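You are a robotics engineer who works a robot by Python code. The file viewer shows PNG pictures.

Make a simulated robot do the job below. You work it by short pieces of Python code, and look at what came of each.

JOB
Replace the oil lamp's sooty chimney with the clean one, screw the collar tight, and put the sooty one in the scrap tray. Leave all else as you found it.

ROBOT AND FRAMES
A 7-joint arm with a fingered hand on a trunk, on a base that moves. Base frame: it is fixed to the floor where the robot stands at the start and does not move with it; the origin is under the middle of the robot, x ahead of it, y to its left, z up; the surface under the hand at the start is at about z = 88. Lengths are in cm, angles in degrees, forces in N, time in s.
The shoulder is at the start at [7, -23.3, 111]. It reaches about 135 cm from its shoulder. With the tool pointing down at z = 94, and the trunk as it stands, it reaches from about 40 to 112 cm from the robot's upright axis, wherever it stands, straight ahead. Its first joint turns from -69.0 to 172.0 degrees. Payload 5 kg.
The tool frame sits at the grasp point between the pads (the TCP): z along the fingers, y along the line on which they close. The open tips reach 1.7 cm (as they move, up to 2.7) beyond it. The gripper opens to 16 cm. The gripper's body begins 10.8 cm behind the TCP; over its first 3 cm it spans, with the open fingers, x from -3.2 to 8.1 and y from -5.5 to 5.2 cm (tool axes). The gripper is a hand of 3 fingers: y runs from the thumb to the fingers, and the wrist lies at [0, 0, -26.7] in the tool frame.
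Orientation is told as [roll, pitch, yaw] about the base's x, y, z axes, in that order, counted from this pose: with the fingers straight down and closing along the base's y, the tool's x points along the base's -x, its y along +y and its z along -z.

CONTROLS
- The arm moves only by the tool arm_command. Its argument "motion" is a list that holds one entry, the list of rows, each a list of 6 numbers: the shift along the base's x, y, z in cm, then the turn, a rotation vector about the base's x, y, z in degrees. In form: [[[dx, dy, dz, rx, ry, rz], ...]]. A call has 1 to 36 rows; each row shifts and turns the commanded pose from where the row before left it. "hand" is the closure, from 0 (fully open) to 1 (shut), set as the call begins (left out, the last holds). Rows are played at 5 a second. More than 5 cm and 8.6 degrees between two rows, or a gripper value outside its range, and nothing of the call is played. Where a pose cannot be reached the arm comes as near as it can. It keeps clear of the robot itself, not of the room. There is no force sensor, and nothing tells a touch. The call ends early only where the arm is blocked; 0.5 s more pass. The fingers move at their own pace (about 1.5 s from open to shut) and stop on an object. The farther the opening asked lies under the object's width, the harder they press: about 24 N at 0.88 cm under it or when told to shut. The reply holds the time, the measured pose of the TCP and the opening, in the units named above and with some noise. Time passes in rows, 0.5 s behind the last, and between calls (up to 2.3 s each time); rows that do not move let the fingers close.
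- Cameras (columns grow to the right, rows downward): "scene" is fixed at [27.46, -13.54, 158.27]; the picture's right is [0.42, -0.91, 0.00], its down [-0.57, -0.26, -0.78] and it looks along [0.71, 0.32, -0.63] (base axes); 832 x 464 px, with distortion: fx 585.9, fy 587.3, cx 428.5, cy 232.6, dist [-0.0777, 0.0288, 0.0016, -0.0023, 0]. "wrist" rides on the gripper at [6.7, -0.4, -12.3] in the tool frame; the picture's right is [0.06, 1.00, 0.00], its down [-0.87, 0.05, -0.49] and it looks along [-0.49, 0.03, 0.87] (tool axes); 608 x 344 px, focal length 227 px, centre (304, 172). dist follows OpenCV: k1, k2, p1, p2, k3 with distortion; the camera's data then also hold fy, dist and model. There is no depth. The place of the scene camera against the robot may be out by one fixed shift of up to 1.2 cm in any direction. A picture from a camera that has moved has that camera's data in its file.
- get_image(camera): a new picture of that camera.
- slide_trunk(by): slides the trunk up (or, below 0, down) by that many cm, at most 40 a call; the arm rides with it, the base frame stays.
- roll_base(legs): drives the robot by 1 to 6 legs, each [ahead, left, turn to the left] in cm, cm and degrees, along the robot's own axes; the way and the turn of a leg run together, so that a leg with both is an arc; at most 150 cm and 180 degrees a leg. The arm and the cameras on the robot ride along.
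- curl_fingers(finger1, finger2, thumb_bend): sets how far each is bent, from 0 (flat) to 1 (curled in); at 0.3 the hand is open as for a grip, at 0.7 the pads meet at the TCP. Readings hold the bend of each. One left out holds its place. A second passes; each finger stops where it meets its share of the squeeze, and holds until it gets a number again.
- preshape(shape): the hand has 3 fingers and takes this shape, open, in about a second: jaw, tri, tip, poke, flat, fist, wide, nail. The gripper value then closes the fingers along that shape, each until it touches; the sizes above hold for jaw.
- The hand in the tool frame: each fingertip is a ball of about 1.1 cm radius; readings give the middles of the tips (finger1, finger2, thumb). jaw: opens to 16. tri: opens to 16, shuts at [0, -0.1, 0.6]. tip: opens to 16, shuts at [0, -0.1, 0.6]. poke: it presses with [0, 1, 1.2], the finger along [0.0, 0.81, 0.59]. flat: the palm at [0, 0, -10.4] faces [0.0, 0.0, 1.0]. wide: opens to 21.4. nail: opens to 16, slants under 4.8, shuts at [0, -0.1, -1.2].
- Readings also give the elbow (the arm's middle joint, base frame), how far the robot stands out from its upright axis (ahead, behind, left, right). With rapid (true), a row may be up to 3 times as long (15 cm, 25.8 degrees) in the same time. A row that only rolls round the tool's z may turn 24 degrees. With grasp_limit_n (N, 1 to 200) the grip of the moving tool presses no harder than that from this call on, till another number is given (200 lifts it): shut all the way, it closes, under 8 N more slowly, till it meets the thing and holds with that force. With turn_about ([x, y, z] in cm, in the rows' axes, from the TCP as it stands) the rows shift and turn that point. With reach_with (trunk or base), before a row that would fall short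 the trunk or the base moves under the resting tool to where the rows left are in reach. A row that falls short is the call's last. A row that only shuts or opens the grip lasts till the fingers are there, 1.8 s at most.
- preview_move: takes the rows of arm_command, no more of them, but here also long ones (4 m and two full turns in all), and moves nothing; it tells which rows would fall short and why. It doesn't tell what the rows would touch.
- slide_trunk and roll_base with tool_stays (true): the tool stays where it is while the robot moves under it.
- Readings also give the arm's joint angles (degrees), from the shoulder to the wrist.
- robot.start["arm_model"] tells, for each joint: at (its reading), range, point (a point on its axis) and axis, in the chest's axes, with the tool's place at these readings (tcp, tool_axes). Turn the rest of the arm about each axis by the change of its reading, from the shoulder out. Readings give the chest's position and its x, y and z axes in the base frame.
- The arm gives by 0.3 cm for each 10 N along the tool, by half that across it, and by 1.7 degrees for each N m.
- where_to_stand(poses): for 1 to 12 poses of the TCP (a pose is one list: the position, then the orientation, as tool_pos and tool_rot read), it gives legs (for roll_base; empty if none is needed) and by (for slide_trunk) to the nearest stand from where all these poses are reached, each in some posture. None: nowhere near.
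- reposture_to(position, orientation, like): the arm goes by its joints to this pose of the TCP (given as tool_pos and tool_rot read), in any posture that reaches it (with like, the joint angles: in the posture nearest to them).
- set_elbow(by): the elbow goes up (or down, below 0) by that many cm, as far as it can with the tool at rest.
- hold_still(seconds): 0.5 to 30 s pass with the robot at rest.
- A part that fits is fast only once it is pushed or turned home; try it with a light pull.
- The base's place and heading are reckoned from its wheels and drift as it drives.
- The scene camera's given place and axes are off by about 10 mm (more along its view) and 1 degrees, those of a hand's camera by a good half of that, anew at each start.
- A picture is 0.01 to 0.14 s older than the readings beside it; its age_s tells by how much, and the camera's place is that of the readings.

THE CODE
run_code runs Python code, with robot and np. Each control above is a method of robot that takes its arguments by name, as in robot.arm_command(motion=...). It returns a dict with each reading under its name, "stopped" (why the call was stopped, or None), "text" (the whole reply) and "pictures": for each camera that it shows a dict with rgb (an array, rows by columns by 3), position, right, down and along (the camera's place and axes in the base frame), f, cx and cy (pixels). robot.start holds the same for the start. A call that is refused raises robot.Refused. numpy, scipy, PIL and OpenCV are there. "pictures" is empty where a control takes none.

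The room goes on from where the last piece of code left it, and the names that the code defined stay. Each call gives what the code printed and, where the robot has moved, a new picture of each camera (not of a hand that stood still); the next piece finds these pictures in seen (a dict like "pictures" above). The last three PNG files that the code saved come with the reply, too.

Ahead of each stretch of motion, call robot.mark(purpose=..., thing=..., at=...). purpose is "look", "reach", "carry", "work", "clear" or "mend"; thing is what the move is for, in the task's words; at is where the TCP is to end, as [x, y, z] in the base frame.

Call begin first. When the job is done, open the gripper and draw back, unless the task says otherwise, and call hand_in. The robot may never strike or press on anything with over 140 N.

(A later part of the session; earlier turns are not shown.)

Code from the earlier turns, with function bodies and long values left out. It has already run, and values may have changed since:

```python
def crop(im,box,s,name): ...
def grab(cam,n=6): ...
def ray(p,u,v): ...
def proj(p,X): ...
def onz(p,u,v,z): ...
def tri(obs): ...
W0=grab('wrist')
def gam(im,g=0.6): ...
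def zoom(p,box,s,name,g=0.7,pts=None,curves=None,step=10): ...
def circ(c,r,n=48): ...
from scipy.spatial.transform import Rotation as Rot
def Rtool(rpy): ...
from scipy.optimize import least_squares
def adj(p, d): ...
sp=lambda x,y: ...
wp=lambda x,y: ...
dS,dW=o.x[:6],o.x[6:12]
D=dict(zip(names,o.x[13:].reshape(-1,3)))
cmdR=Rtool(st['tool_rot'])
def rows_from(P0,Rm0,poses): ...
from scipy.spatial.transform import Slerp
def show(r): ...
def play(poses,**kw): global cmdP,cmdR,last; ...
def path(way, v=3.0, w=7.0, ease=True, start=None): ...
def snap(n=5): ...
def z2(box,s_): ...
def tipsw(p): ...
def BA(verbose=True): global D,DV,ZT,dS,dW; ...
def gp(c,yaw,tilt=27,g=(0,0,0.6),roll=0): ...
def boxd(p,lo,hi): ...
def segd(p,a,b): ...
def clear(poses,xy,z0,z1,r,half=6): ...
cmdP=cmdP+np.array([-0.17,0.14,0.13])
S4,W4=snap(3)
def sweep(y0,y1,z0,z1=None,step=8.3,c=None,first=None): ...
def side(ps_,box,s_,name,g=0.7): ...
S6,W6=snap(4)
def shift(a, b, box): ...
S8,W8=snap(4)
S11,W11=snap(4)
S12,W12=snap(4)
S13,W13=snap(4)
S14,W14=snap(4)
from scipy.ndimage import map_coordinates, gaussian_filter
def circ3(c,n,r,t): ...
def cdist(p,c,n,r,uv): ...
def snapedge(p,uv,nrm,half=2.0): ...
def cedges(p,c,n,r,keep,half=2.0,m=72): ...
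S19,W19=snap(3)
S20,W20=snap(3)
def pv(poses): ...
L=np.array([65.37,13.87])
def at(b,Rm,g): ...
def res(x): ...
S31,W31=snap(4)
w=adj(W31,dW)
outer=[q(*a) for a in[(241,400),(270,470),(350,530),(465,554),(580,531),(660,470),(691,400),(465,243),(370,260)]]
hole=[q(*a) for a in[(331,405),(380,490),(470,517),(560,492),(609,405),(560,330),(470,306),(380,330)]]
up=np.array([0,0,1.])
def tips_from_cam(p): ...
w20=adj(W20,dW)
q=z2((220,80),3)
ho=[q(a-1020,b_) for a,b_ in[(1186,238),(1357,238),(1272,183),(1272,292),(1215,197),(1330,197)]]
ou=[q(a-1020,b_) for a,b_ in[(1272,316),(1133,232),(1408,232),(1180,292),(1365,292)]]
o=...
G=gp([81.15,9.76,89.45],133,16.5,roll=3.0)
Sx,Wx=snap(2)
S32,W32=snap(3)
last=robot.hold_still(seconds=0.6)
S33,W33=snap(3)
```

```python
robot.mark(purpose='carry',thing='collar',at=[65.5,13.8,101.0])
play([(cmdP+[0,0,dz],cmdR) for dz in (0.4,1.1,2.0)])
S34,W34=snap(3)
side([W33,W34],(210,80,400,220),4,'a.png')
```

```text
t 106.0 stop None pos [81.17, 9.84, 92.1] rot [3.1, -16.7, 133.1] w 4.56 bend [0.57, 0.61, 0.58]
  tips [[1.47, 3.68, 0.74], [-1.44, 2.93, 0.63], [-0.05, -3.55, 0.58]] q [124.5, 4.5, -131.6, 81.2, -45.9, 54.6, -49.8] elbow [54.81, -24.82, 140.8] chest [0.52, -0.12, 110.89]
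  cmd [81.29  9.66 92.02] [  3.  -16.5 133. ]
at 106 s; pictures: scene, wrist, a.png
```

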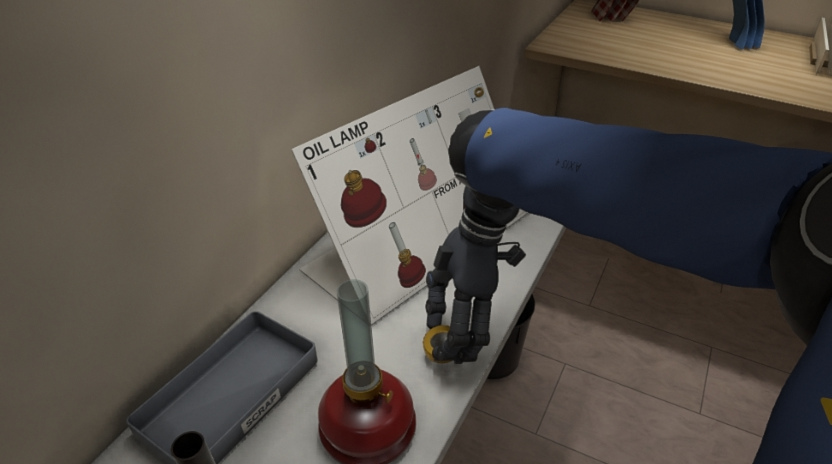

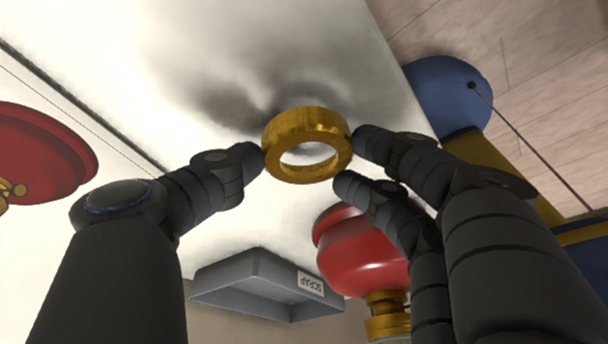

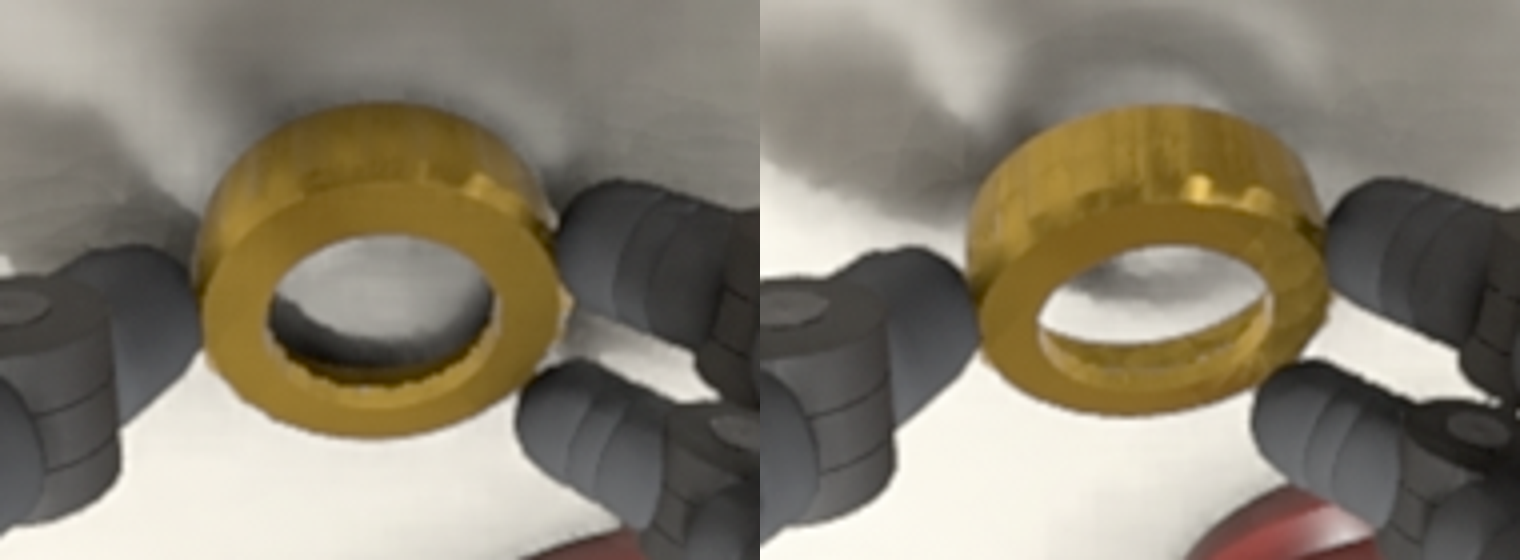

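```python
def fitcollar(p,outer,hole,bot,x0,extra=None):
    ww=adj(p,dW)
    def res(x):
        c=x[:3];n=np.array([x[3],x[4],1]);n=n/np.linalg.norm(n)
        r=[cdist(ww,c,n,2.72,outer),cdist(ww,c,n,1.80,hole),cdist(ww,c-n*1.95,n,2.75,bot)]
        if extra: r.append(extra(c,n))
        return np.concatenate(r)
    o=least_squares(res,x0,loss='soft_l1'); n=np.array([o.x[3],o.x[4],1]); n/=np.linalg.norm(n)
    return o.x[:3],n,np.abs(o.fun).mean()
q=z2((210,80),4)
f=lambda l:[q(a-760,b_) for a,b_ in l]
c,n,e_=fitcollar(W34,f([(979,320),(1000,370),(1060,405),(1140,416),(1230,398),(1300,350),(1328,290),(1160,202),(1070,222)]),f([(1037,325),(1070,372),(1140,387),(1220,368),(1273,305),(1240,257),(1170,243),(1090,266)]),f([(1160,103),(1070,119),(1000,167),(1250,122),(1300,170)]),[81,10,91.7,0,0])
P,Rt,tp=tips_from_cam(W34); print(c.round(2),n.round(3),e_,'n in tool',(n@Rt).round(3),'tips over top',((tp-c)@n).round(2))
last=robot.hold_still(seconds=0.5); show(last)
S35,W35=snap(3)
side([W34,W35],(210,80,400,220),4,'a.png'); print(shift(W34,W35,(270,120,340,186)))
```

```text
[80.64  9.68 91.25] [-0.163  0.068  0.984] 0.38026723927246936 n in tool [-0.44  0.12 -0.89] tips over top [-0.13  1.16 -0.18]
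t 106.5 stop None pos [81.18, 9.84, 92.08] rot [3.1, -16.7, 133.1] w 4.56 bend [0.57, 0.61, 0.58]
  tips [[1.59, 3.61, 0.67], [-1.5, 2.92, 0.61], [-0.05, -3.55, 0.58]] q [124.5, 4.5, -131.6, 81.2, -45.9, 54.6, -49.8] elbow [54.44, -25.03, 140.55] chest [0.54, -0.13, 110.89]
  cmd [81.29  9.66 92.02] [  3.  -16.5 133. ]
(-0.35, 0.0, 0.996)
at 107 s; pictures: scene, wrist, a.png
```

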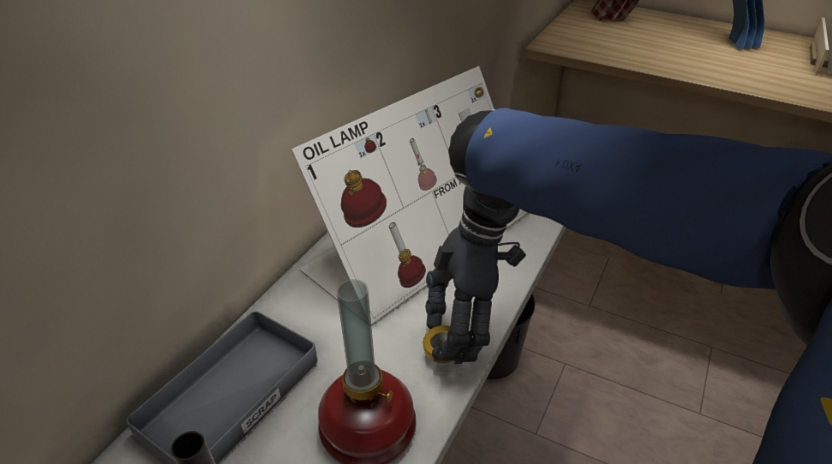

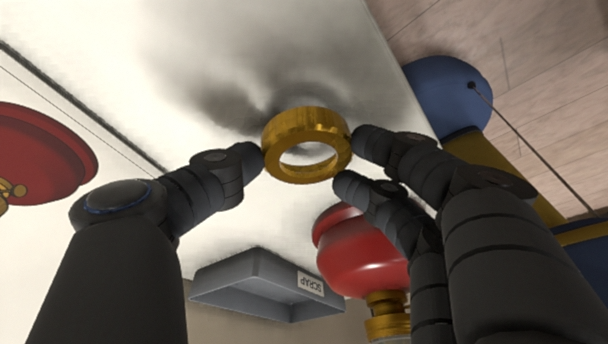

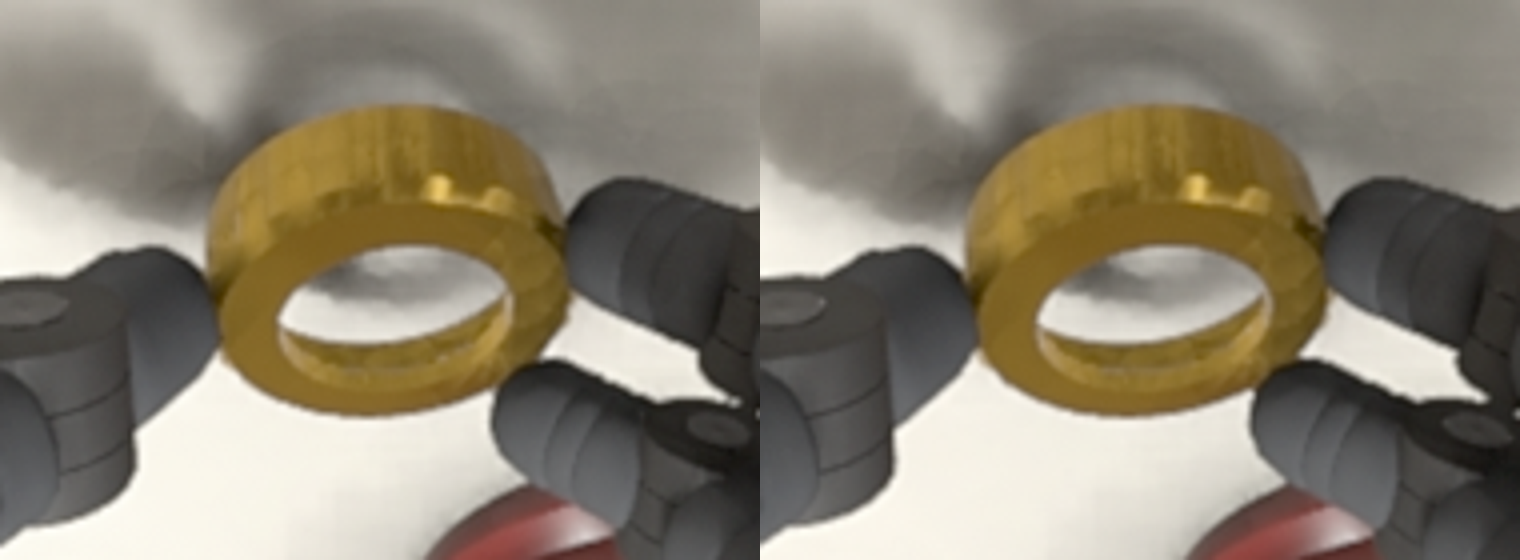

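```python
def level(n,Rm):
    ax=np.cross(n,[0,0,1]); return Rot.from_rotvec(ax/np.linalg.norm(ax)*np.arcsin(np.linalg.norm(ax))).as_matrix()@Rm
gc=(c-P)@Rt; nt=n@Rt
d=tp-c; print('tip radii',np.linalg.norm(d-np.outer(d@n,n),axis=1).round(2),gc.round(2))
Rn=level(cmdR@nt,cmdR)
TOP=np.array([65.40,13.9])
off=np.array([-0.02,-0.15,-0.1])
ps=path([at([79.5,10,99],Slerp([0,1],Rot.from_matrix([cmdR,Rn]))(0.4).as_matrix(),gc),at([74.5,11.5,113],Rn,gc),at([69.5,12.8,117.3],Rn,gc),at(np.array([*TOP,116.6])+off,Rn,gc)],v=2.8)
cs_=np.array([p+m@gc for p,m in ps]); print(np.c_[np.linalg.norm(cs_[:,:2]-TOP,axis=1),cs_[:,2]].round(1).tolist())
print(clear(ps,TOP,98,112.2,1.67,half=3.5))
play(ps)
S36,W36=snap(5)
zoom(W36,(235,80,375,210),7,'a.png',g=0.8)
zoom(S36,(310,235,400,330),10,'b.png',g=0.7)
```

```text
tip radii [3.62 2.71 3.93] [0.01 0.37 0.87]
[[15.8, 92.8], [15.4, 95.3], [14.9, 97.9], [14.3, 100.4], [13.6, 103.0], [12.8, 105.6], [11.9, 108.1], [10.9, 110.5], [9.7, 112.6], [8.1, 114.7], [6.0, 116.7], [3.8, 117.3], [1.2, 117.0], [0.2, 116.5]]
{'palm': 12.02, 'cam': 13.95, 'fing': 2.68}
t 109.9 stop None pos [66.04, 13.71, 117.7] rot [7.6, -26.2, 131.3] w 4.54 bend [0.57, 0.61, 0.58]
  tips [[1.59, 3.61, 0.67], [-1.5, 2.92, 0.61], [-0.05, -3.55, 0.58]] q [138.5, 9.4, -118.3, 86.7, -54.3, 73.7, -42.6] elbow [45.48, -29.51, 151.86] chest [0.47, -0.12, 110.94]
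  cmd [ 65.97  13.8  117.24] [  7.7 -26.1 131.3]
at 110 s; pictures: scene, wrist, a.png, b.png
```

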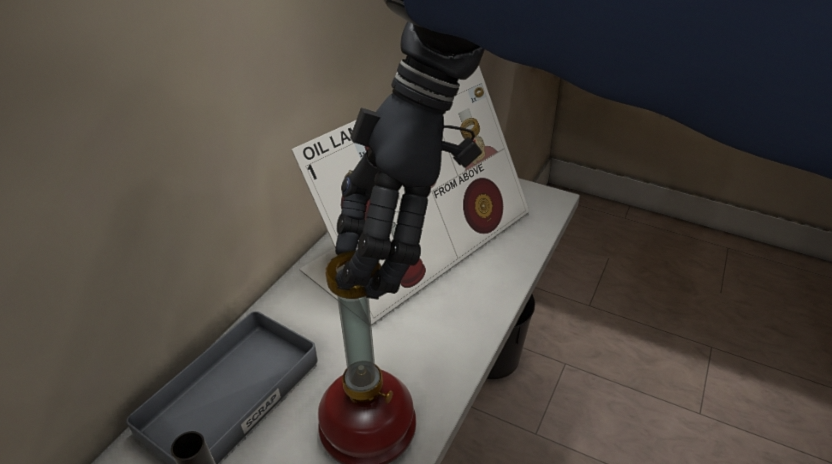

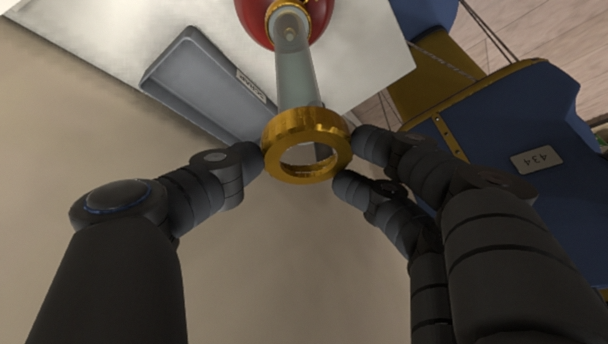

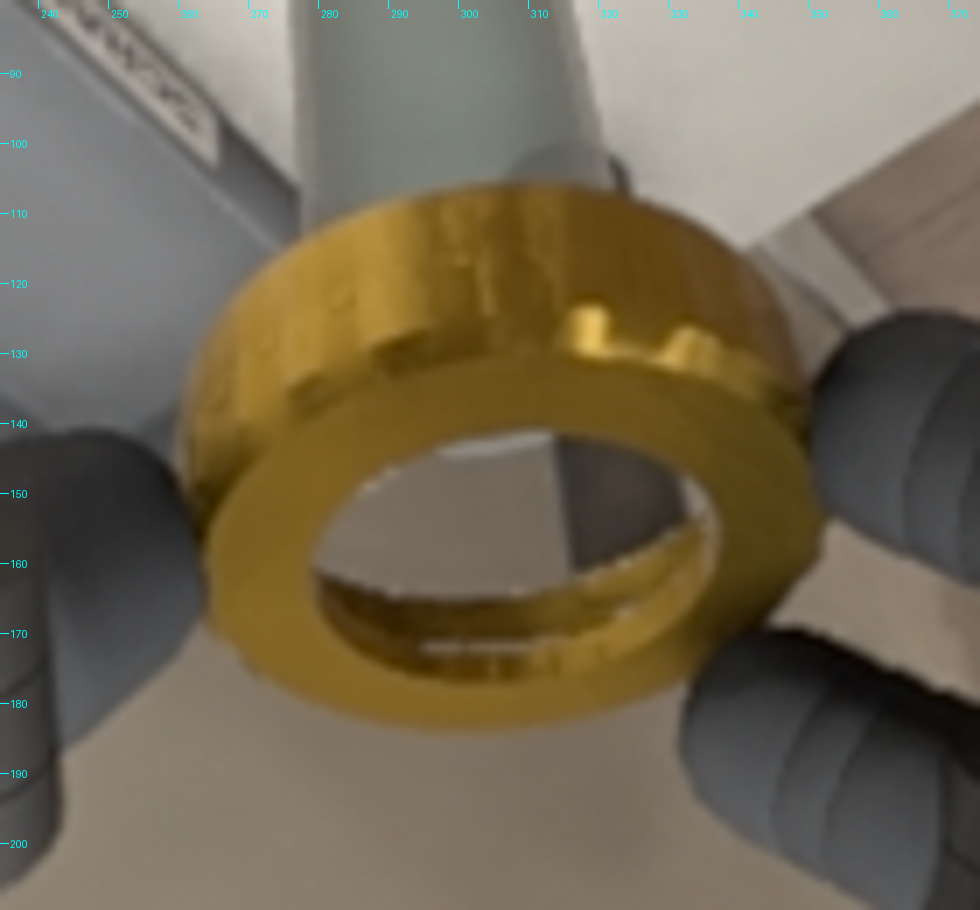

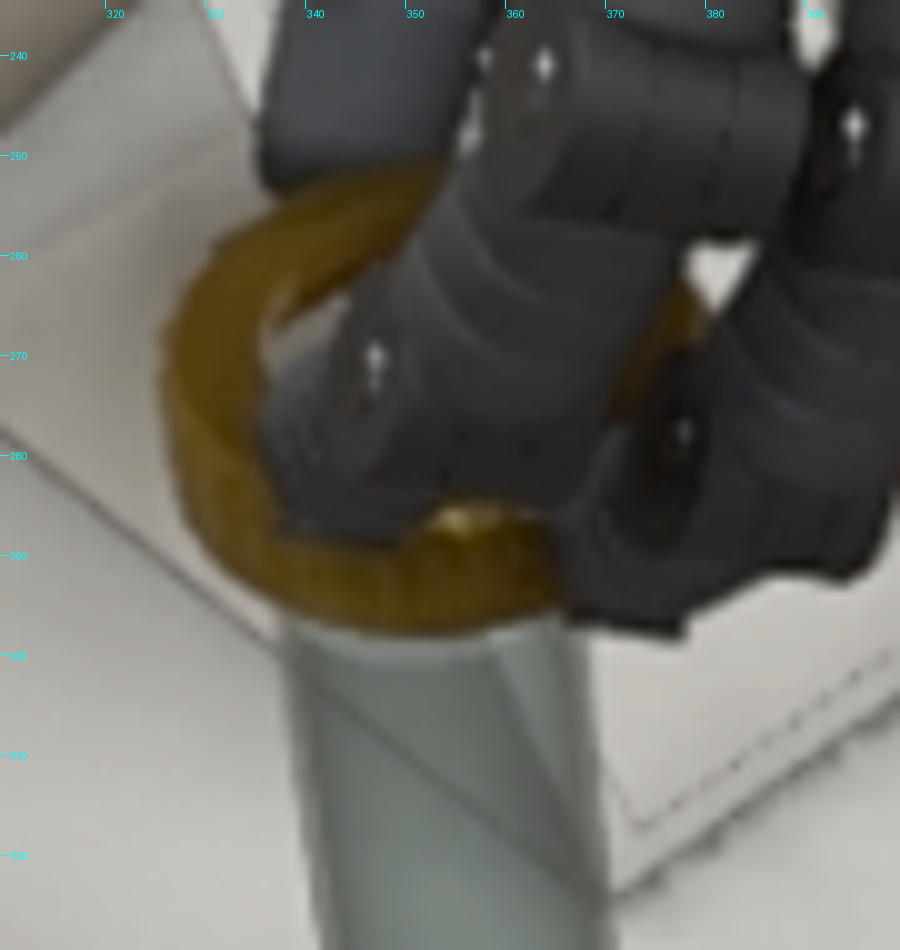

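```python
q=z2((235,80),7); qs=z2((310,235),10)
w=adj(W36,dW); s=adj(S36,dS)
outer=[q(*a) for a in[(205,570),(230,650),(330,710),(470,733),(600,716),(680,685),(822,520),(550,350),(400,380),(700,380)]]
hole=[q(*a) for a in[(313,575),(360,655),(480,686),(620,658),(700,590),(720,530),(670,455),(560,430),(430,452),(345,505)]]
bot=[q(*a) for a in[(530,181),(400,200),(270,265),(650,197),(750,255)]]
so=[qs(*a) for a in[(160,360),(185,285),(240,230),(330,180),(430,158),(705,310)]]
sb=[qs(*a) for a in[(410,638),(300,620),(215,570),(520,622)]]
ex=lambda c,n:np.r_[cdist(s,c,n,2.78,so),cdist(s,c-n*1.95,n,2.75,sb)]
c1,n1,e1=fitcollar(W36,outer,hole,bot,[65.4,13.9,116.8,0,0]); print('wrist only',c1.round(2),n1.round(3),e1)
c2,n2,e2=fitcollar(W36,outer,hole,bot,[65.4,13.9,116.8,0,0],ex); print('both',c2.round(2),n2.round(3),e2)
P,Rt,tp=tips_from_cam(W36); d=tp-c2; print('tip radii',np.linalg.norm(d-np.outer(d@n2,n2),axis=1).round(2),(d@n2).round(2),P.round(2))
# chimney: sides and far rim in the wrist picture, sides and near rim in the scene picture
def sided(p,xy,r,uv):
    out=[]
    for u,v in uv:
        dd=ray(p,u,v)[:2]; dd/=np.linalg.norm(dd); e=np.array(xy)-p['position'][:2]; out.append((abs(dd[0]*e[1]-dd[1]*e[0])-r)*p['f']/np.linalg.norm(e)*0.8)
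    return np.array(out)
wsd=[q(*a) for a in[(286,10),(297,200),(572,10),(603,150)]]; wrim=[q(*a) for a in[(470,459),(530,448)]]
ssd=[qs(*a) for a in[(278,680),(306,930),(588,680),(617,930)]]; srim=[qs(*a) for a in[(400,670),(340,660)]]
def res(x): return np.r_[sided(w,x[:2],x[3],wsd),cdist(w,x[:3],up,x[3],wrim),sided(s,x[:2],x[3],ssd),cdist(s,x[:3],up,x[3],srim)]
o=least_squares(res,[65.4,13.9,113.75,1.67]); print('chimney',o.x.round(2),o.fun.round(1)); chim=o.x.copy()
```

```text
wrist only [ 65.58  13.73 116.93] [ 0.001 -0.005  1.   ] 0.383170260403044
both [ 65.61  13.71 116.96] [0.007 0.008 1.   ] 0.4656088470312029
tip radii [3.58 2.83 3.89] [-0.33  1.01 -0.3 ] [ 66.07  13.84 117.53]
chimney [ 65.36  14.01 113.76   1.72] [-0.1 -0.2 -0.6 -0.6 -0.5 -0.5 -0.8  0.2  0.3  0.9 -0.8 -0.6]
at 110 s; pictures: none, as the robot has not moved
```

```python
P0=cmdP+[-0.23,0.27,0]
play([(P0+[0,0,-dz],cmdR) for dz in (0.4,1.2,1.9,2.2)])
S37,W37=snap(5)
zoom(W37,(235,80,375,210),7,'a.png',g=0.8)
zoom(S37,(310,250,400,345),10,'b.png',g=0.7)
```

```text
t 111.2 stop None pos [65.78, 14.06, 115.2] rot [7.6, -26.3, 131.4] w 4.55 bend [0.57, 0.61, 0.58]
  tips [[1.59, 3.61, 0.67], [-1.5, 2.92, 0.61], [0.07, -3.56, 0.52]] q [136.5, 10.1, -116.9, 88.4, -53.8, 70.8, -41.2] elbow [46.77, -29.65, 150.12] chest [0.48, -0.15, 110.94]
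  cmd [ 65.74  14.07 115.04] [  7.7 -26.1 131.3]
at 111 s; pictures: scene, wrist, a.png, b.png
```

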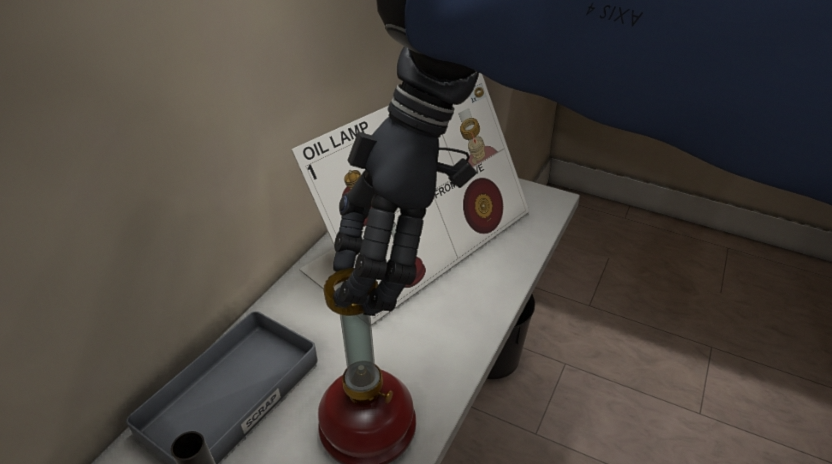

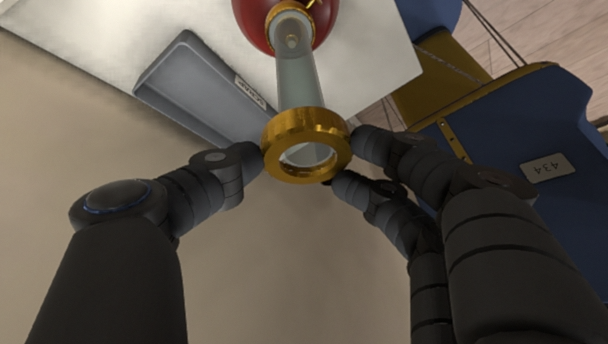

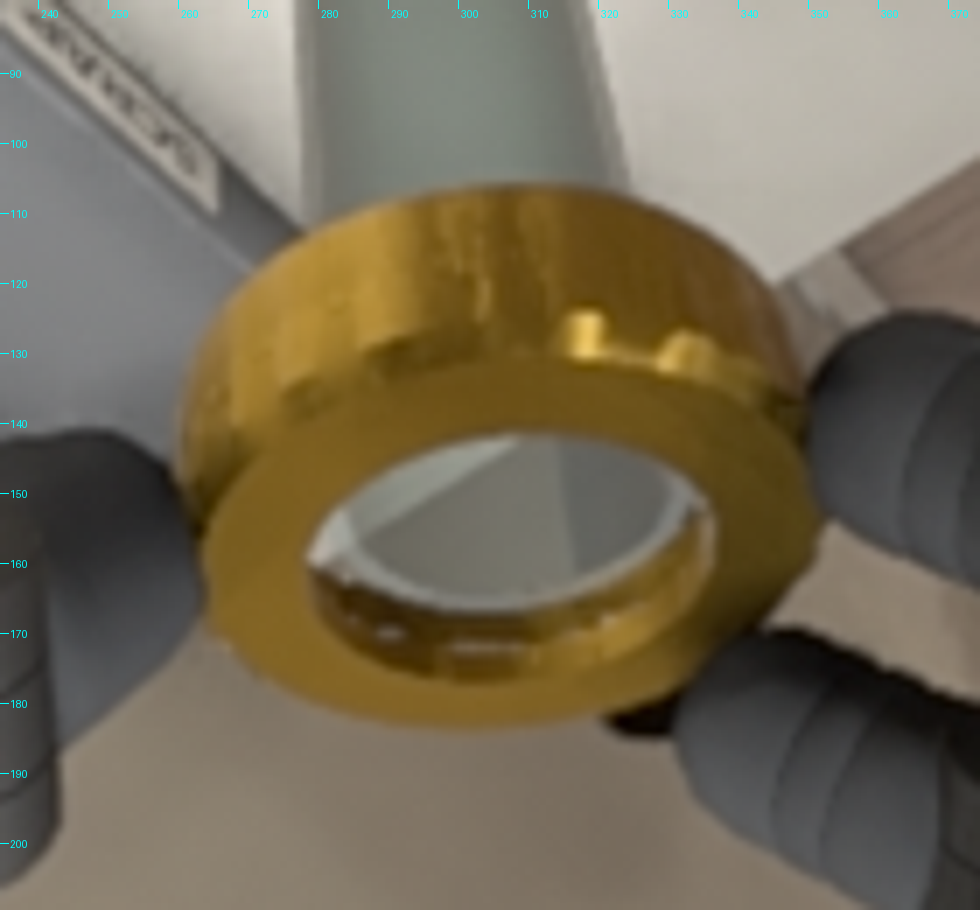

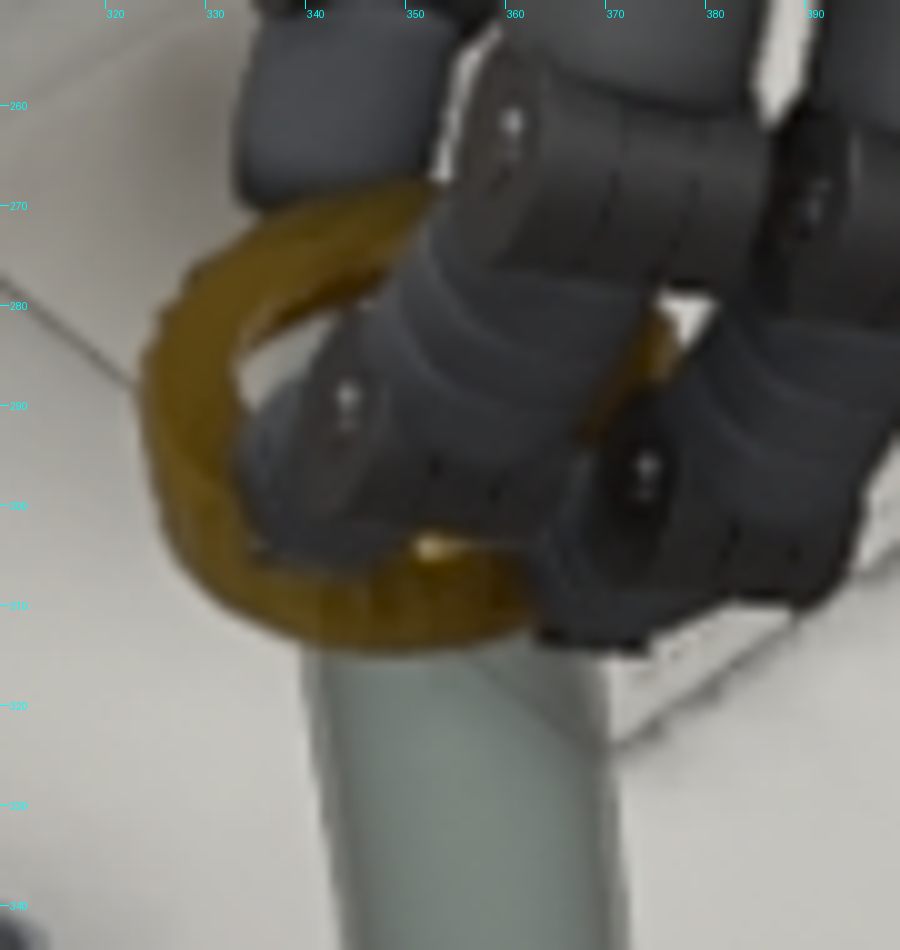

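```python
q=z2((235,80),7); qs=z2((310,250),10)
w=adj(W37,dW); s=adj(S37,dS)
outer=[q(*a) for a in[(201,570),(226,650),(326,710),(470,732),(600,714),(676,685),(818,520),(550,352),(400,381),(700,382)]]
hole=[q(*a) for a in[(309,575),(357,655),(478,686),(617,658),(697,590),(716,530),(668,457),(558,431),(428,453),(342,505)]]
bot=[q(*a) for a in[(528,182),(398,201),(268,265),(648,198),(748,257)]]
so=[qs(*a) for a in[(139,385),(163,305),(220,245),(310,197),(410,178),(678,340)]]
sb=[qs(*a) for a in[(385,658),(275,640),(190,585),(500,642)]]
ex=lambda c,n:np.r_[cdist(s,c,n,2.78,so),cdist(s,c-n*1.95,n,2.75,sb)]
c1,n1,e1=fitcollar(W37,outer,hole,bot,[65.4,13.9,114.8,0,0]); print('wrist only',c1.round(2),n1.round(3),e1)
c2,n2,e2=fitcollar(W37,outer,hole,bot,[65.4,13.9,114.8,0,0],ex); print('both',c2.round(2),n2.round(3),e2)
wsd=[q(*a) for a in[(293,10),(302,200),(590,10),(626,170)]]; wrim=[q(*a) for a in[(490,613),(400,600),(590,592),(660,548)]]
wri=[q(*a) for a in[(490,598),(400,578),(352,525),(590,574),(660,515),(674,487)]]
ssd=[qs(*a) for a in[(303,680),(336,930),(605,680),(628,930)]]
def res(x): return np.r_[sided(w,x[:2],x[3],wsd),cdist(w,x[:3],up,x[3],wrim),cdist(w,x[:3],up,x[4],wri),sided(s,x[:2],x[3],ssd)]
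o=least_squares(res,[65.4,13.9,113.75,1.67,1.5]); print('chimney',o.x.round(2),o.fun.round(1)); chim=o.x.copy()
P,Rt,tp=tips_from_cam(W37); print(P.round(2),np.linalg.norm(tp[:,:2]-chim[:2],axis=1).round(2))
```

```text
wrist only [ 65.24  14.07 114.48] [-0.001 -0.003  1.   ] 0.39530763175428385
both [ 65.28  14.04 114.53] [-0.002  0.002  1.   ] 0.4223399703734576
chimney [ 65.34  13.91 113.84   1.69   1.45] [-0.2  0.2 -0.1 -0.3 -0.2 -0.3 -0.   0.1 -0.   0.1  0.1  0.2  0.2 -0.5
 -0.1  0.3  0.2  0. ]
[ 65.71  14.15 115.08] [3.53 2.89 3.9 ]
at 111 s; pictures: none, as the robot has not moved
```

```python
P0=cmdP+[0.08,-0.14,0]
play([(P0+[0,0,-dz],cmdR) for dz in (0.05,0.3,0.6,1.0,1.5,2.1,2.7)])
S38,W38=snap(4)
zoom(W38,(235,80,375,210),7,'a.png',g=0.8)
zoom(S38,(310,260,400,410),7,'b.png',g=0.7,curves=[proj(adj(S38,dS),circ(D['top'],1.66))])
```

```text
t 113.1 stop None pos [65.82, 14.18, 112.35] rot [7.6, -26.2, 131.4] w 4.55 bend [0.57, 0.61, 0.58]
  tips [[1.59, 3.61, 0.67], [-1.5, 2.92, 0.61], [0.07, -3.56, 0.52]] q [134.4, 10.7, -116.3, 90.0, -53.2, 68.0, -40.3] elbow [48.11, -30.3, 148.84] chest [0.48, -0.14, 110.94]
  cmd [ 65.82  13.93 112.34] [  7.7 -26.1 131.3]
at 113 s; pictures: scene, wrist, a.png, b.png
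```

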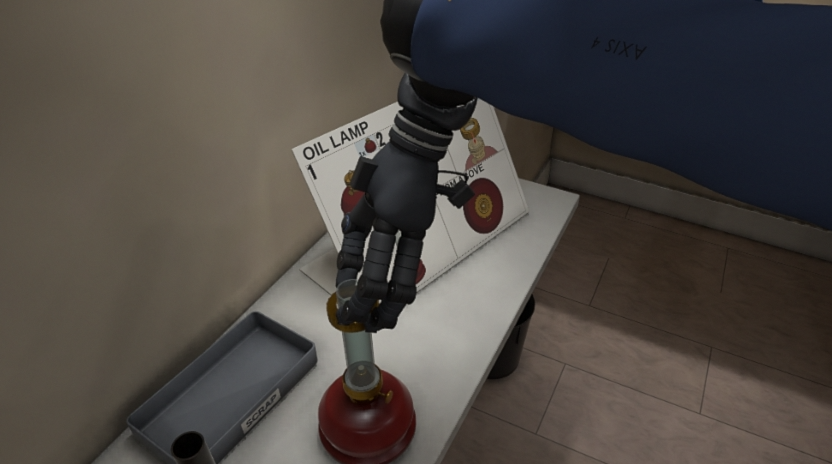

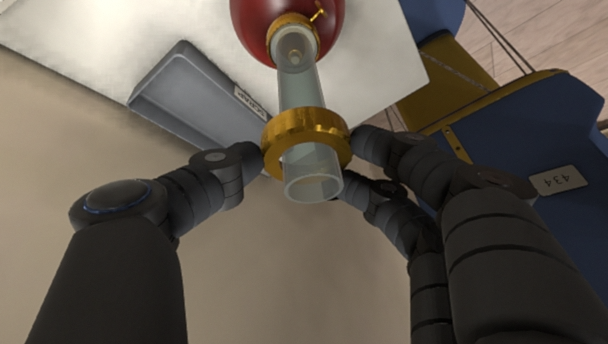

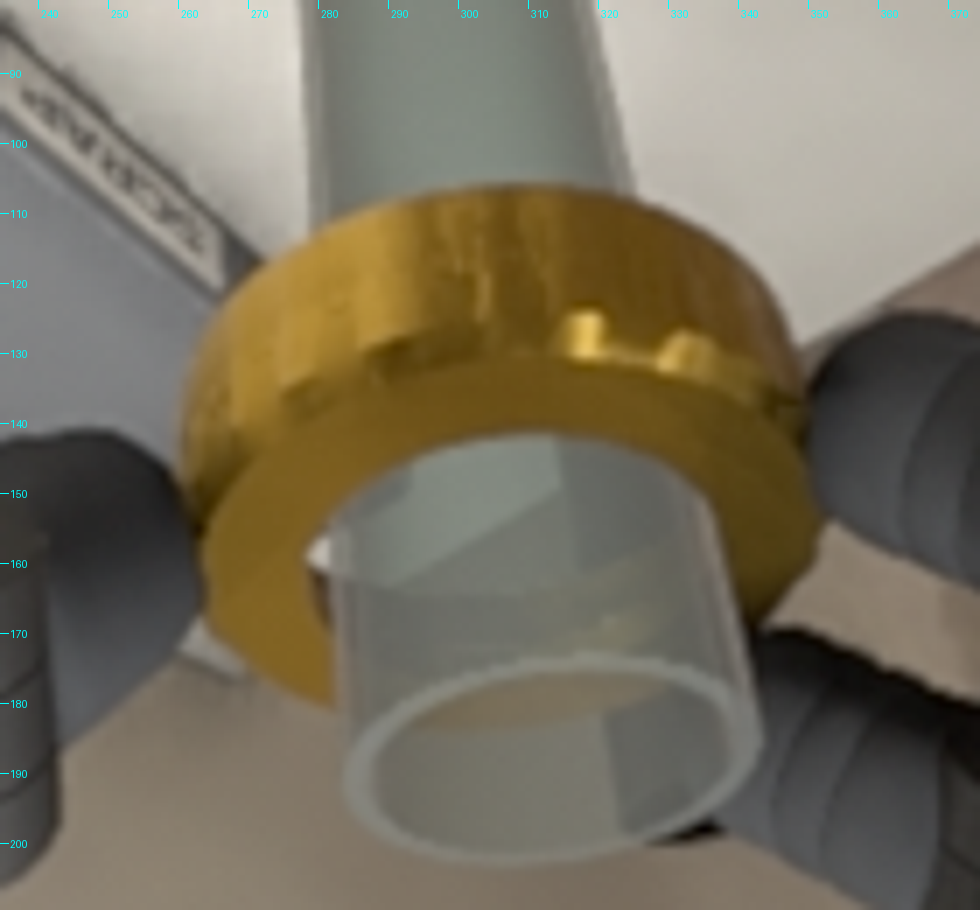

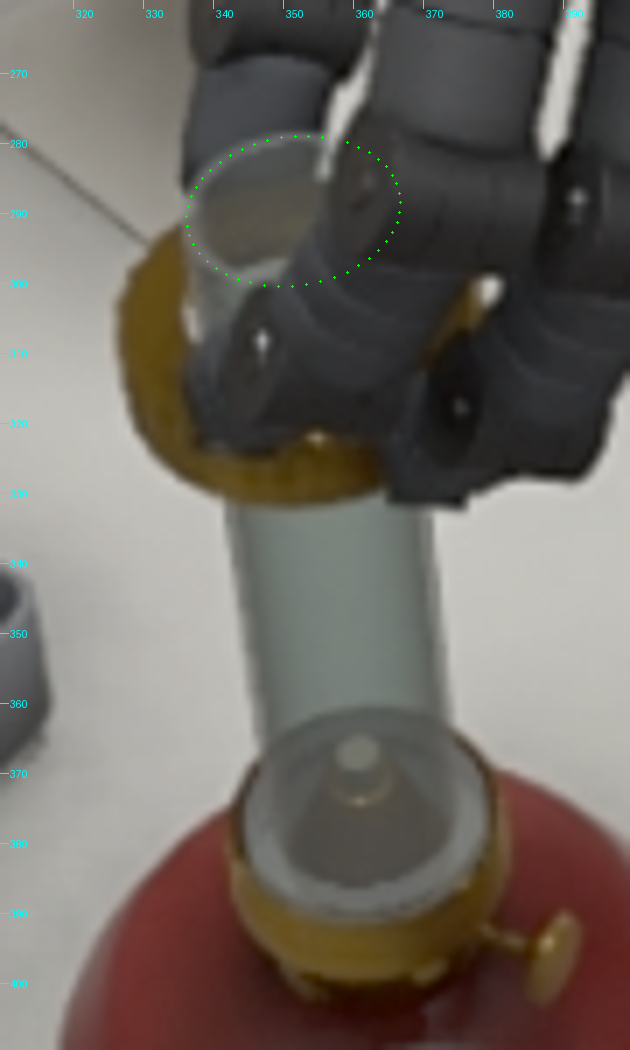

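```python
P0=np.array([cmdP[0]-0.04,cmdP[1]-0.16,0])
play([(P0+[0,0,z],cmdR) for z in (111.7,110.4,108.9,107.4,106,105)])
S39,W39=snap(4)
zoom(W39,(215,20,405,344),3,'a.png',g=0.8)
zoom(S39,(310,260,420,410),7,'b.png',g=0.7,curves=[proj(adj(S38,dS),circ(D['top'],1.66))])
zoom(W39,(235,60,375,200),7,'c.png',g=0.8)
```

```text
t 114.7 stop None pos [65.59, 14.06, 105.18] rot [7.6, -26.3, 131.4] w 4.55 bend [0.57, 0.61, 0.58]
  tips [[1.59, 3.61, 0.67], [-1.5, 2.92, 0.61], [0.07, -3.56, 0.52]] q [129.3, 12.0, -115.6, 93.9, -51.5, 61.0, -38.6] elbow [51.16, -31.71, 144.83] chest [0.51, -0.14, 110.94]
  cmd [ 65.78  13.77 105.  ] [  7.7 -26.1 131.3]
at 115 s; pictures: scene, wrist, a.png, b.png, c.png
```

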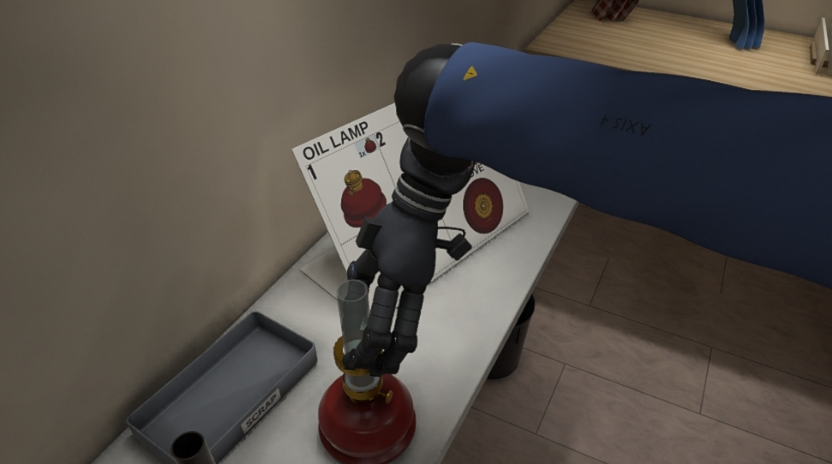

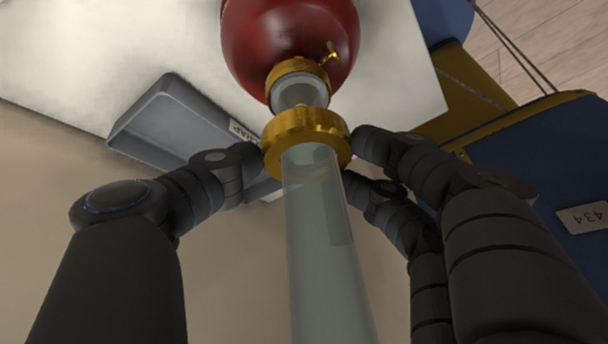

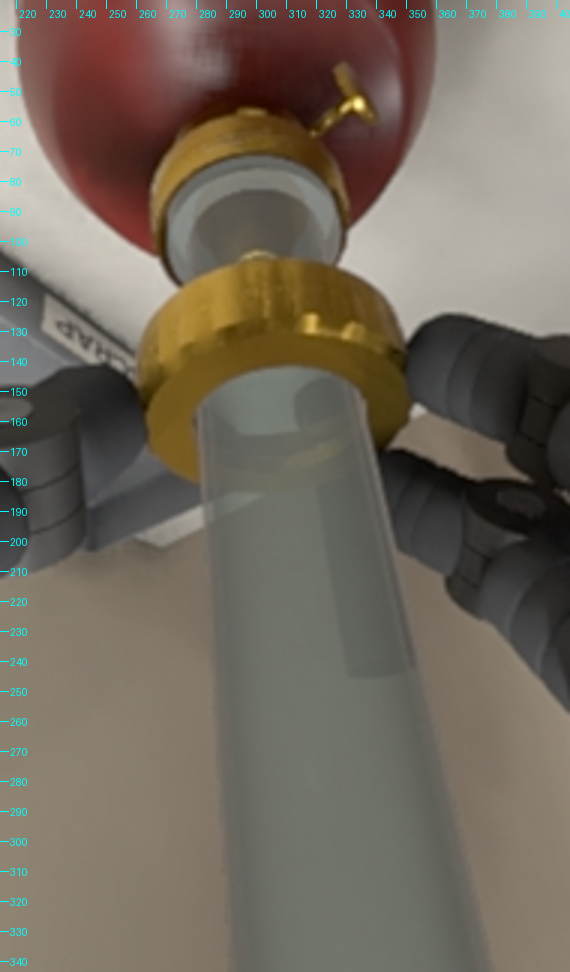

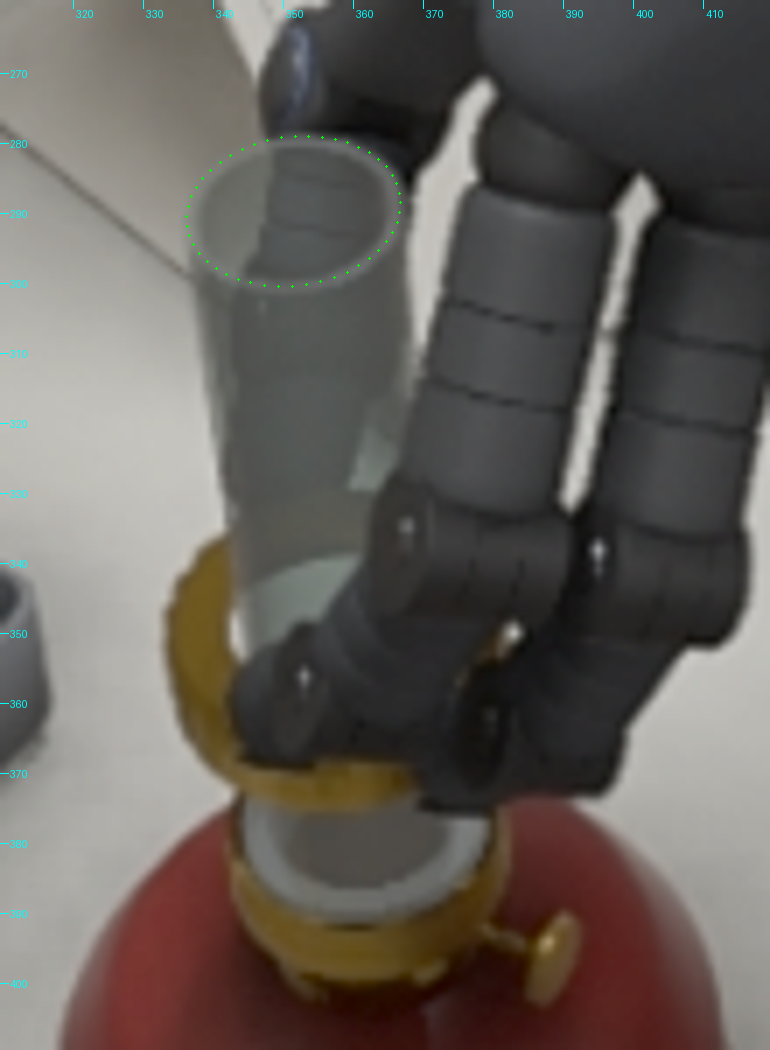

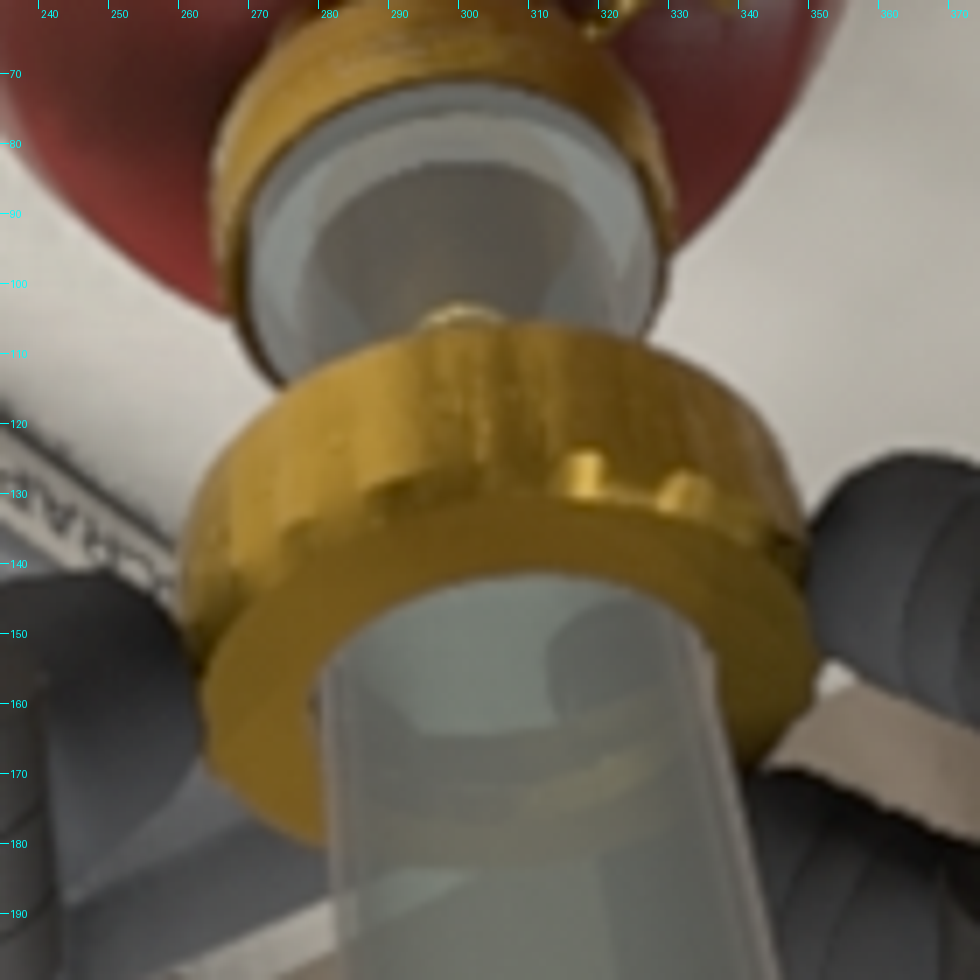

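```python
P0=np.array([cmdP[0]+0.05,cmdP[1]-0.07,0])
play([(P0+[0,0,z],cmdR) for z in (104.3,103.2,102.2,101.5,101.1,100.8,100.6)])
S40,W40=snap(4)
print(tips_from_cam(W40)[0].round(2))
zoom(S40,(310,260,420,410),7,'b.png',g=0.7,curves=[proj(adj(S38,dS),circ(D['top'],1.66))])
side([W12,W40],(235,60,375,200),5.5,'a.png')
```

```text
t 116.3 stop None pos [65.9, 13.83, 100.91] rot [7.5, -26.3, 131.4] w 4.55 bend [0.57, 0.61, 0.58]
  tips [[1.59, 3.61, 0.67], [-1.5, 2.92, 0.61], [0.07, -3.56, 0.52]] q [126.8, 12.2, -116.7, 95.4, -49.4, 57.6, -37.8] elbow [52.61, -31.78, 142.87] chest [0.47, -0.13, 110.98]
  cmd [ 65.83  13.7  100.6 ] [  7.7 -26.1 131.3]
[ 65.79  13.99 100.81]
at 116 s; pictures: scene, wrist, b.png, a.png
```

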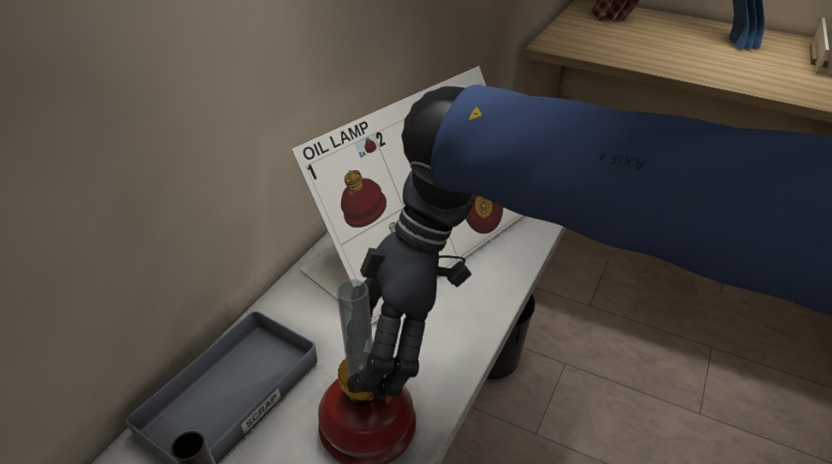

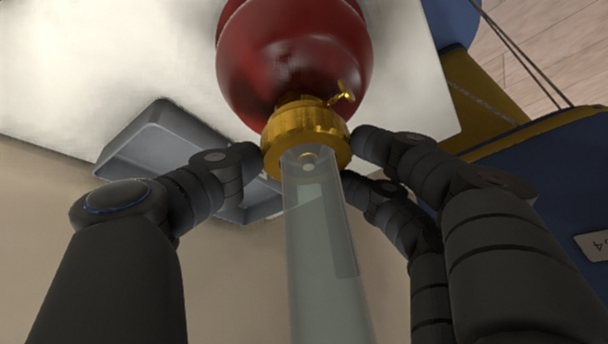

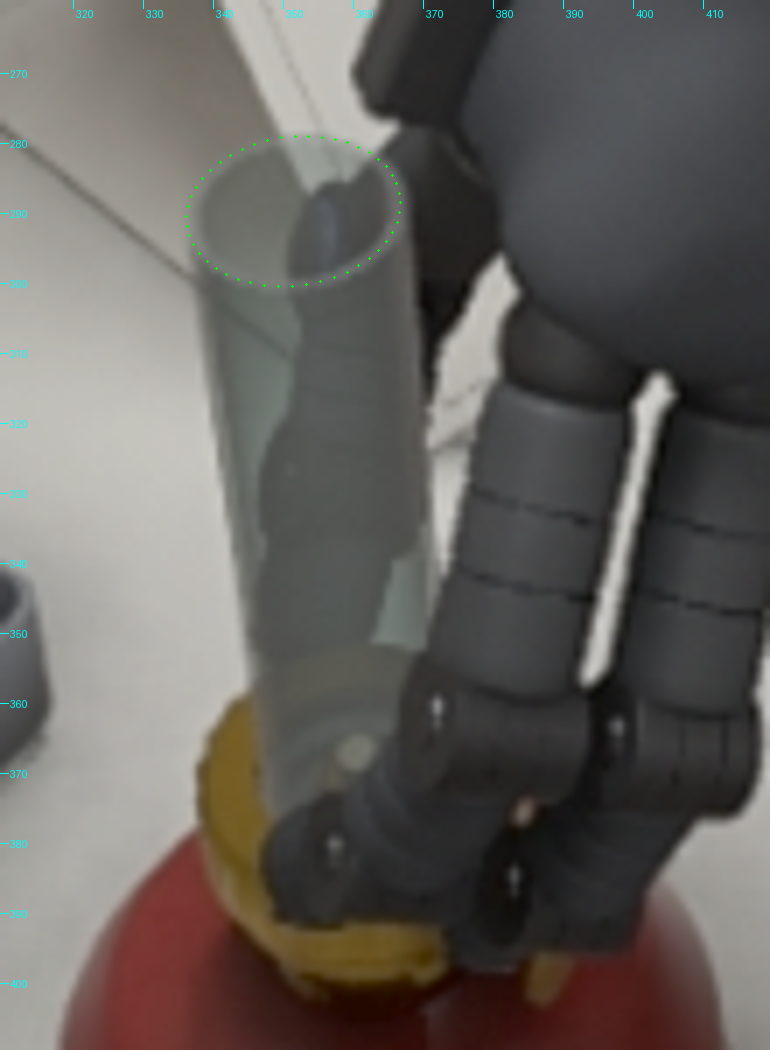

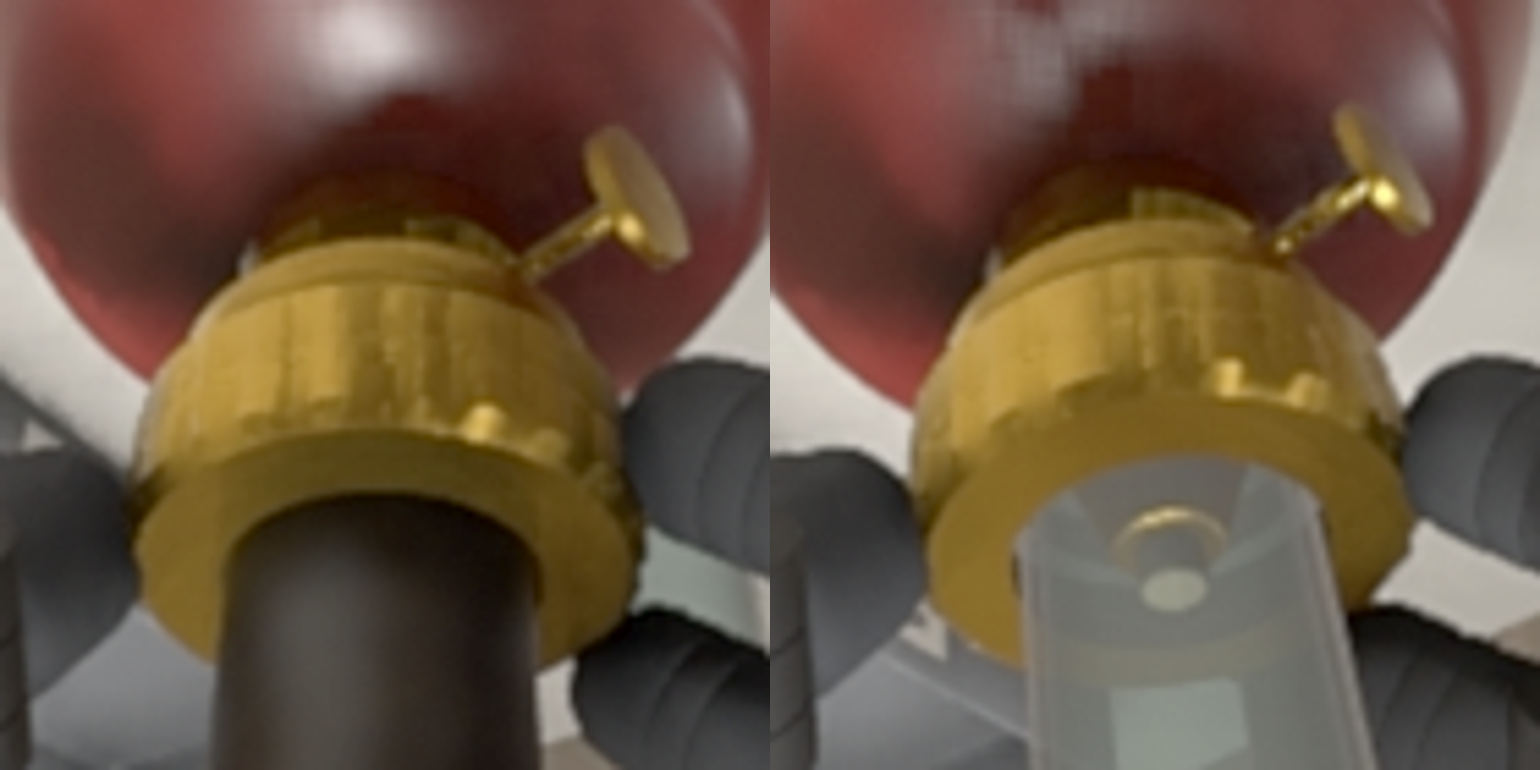

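```python
robot.mark(purpose='work',thing='collar',at=[65.1,13.8,100.35])
AX=np.array([65.36,13.80]); rel=np.array([0.43,0.09])
P0=cmdP.copy(); Rs0=cmdR.copy()
tot=-183; n_=24; k=np.ones(n_); k[0]=.4;k[1]=.7;k[-1]=.5; t=np.cumsum(k)/k.sum()
ps=[]
for a in t:
    Rz=Rot.from_euler('z',tot*a,degrees=True).as_matrix()
    xy=AX+Rz[:2,:2]@rel+(P0[:2]-AX-rel)*max(0,1-a*2.5)
    ps.append((np.array([*xy,P0[2]-0.08-0.2*a]),Rz@Rs0))
print(robot.preview_move(motion=[rows_from(cmdP,cmdR,ps)])['text'])
play(ps)
S41,W41=snap(4)
print(tips_from_cam(W41)[0].round(2))
side([W8,W14,W41],(235,70,375,200),3.7,'a.png')
side([S8,S14,S41],(310,260,420,430),4.5,'b.png')
```

```text
every row is in reach
fingertips at the last pose, as now bent (base frame): [[67.0, 17.1, 99.5], [68.1, 14.6, 100.9], [62.4, 11.3, 99.5]]
t 121.4 stop None pos [64.86, 13.95, 100.62] rot [7.8, -26.1, -51.7] w 4.74 bend [0.58, 0.61, 0.58]
  tips [[1.49, 3.58, 0.54], [-1.41, 3.04, 0.51], [0.07, -3.56, 0.52]] q [139.6, -5.2, -113.5, 108.9, -72.1, 22.4, 155.4] elbow [44.35, -14.77, 152.38] chest [0.41, -0.09, 110.87]
  cmd [ 64.93  13.73 100.32] [  7.7 -26.1 -51.7]
[ 65.12  13.93 100.57]
at 121 s; pictures: scene, wrist, a.png, b.png
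```

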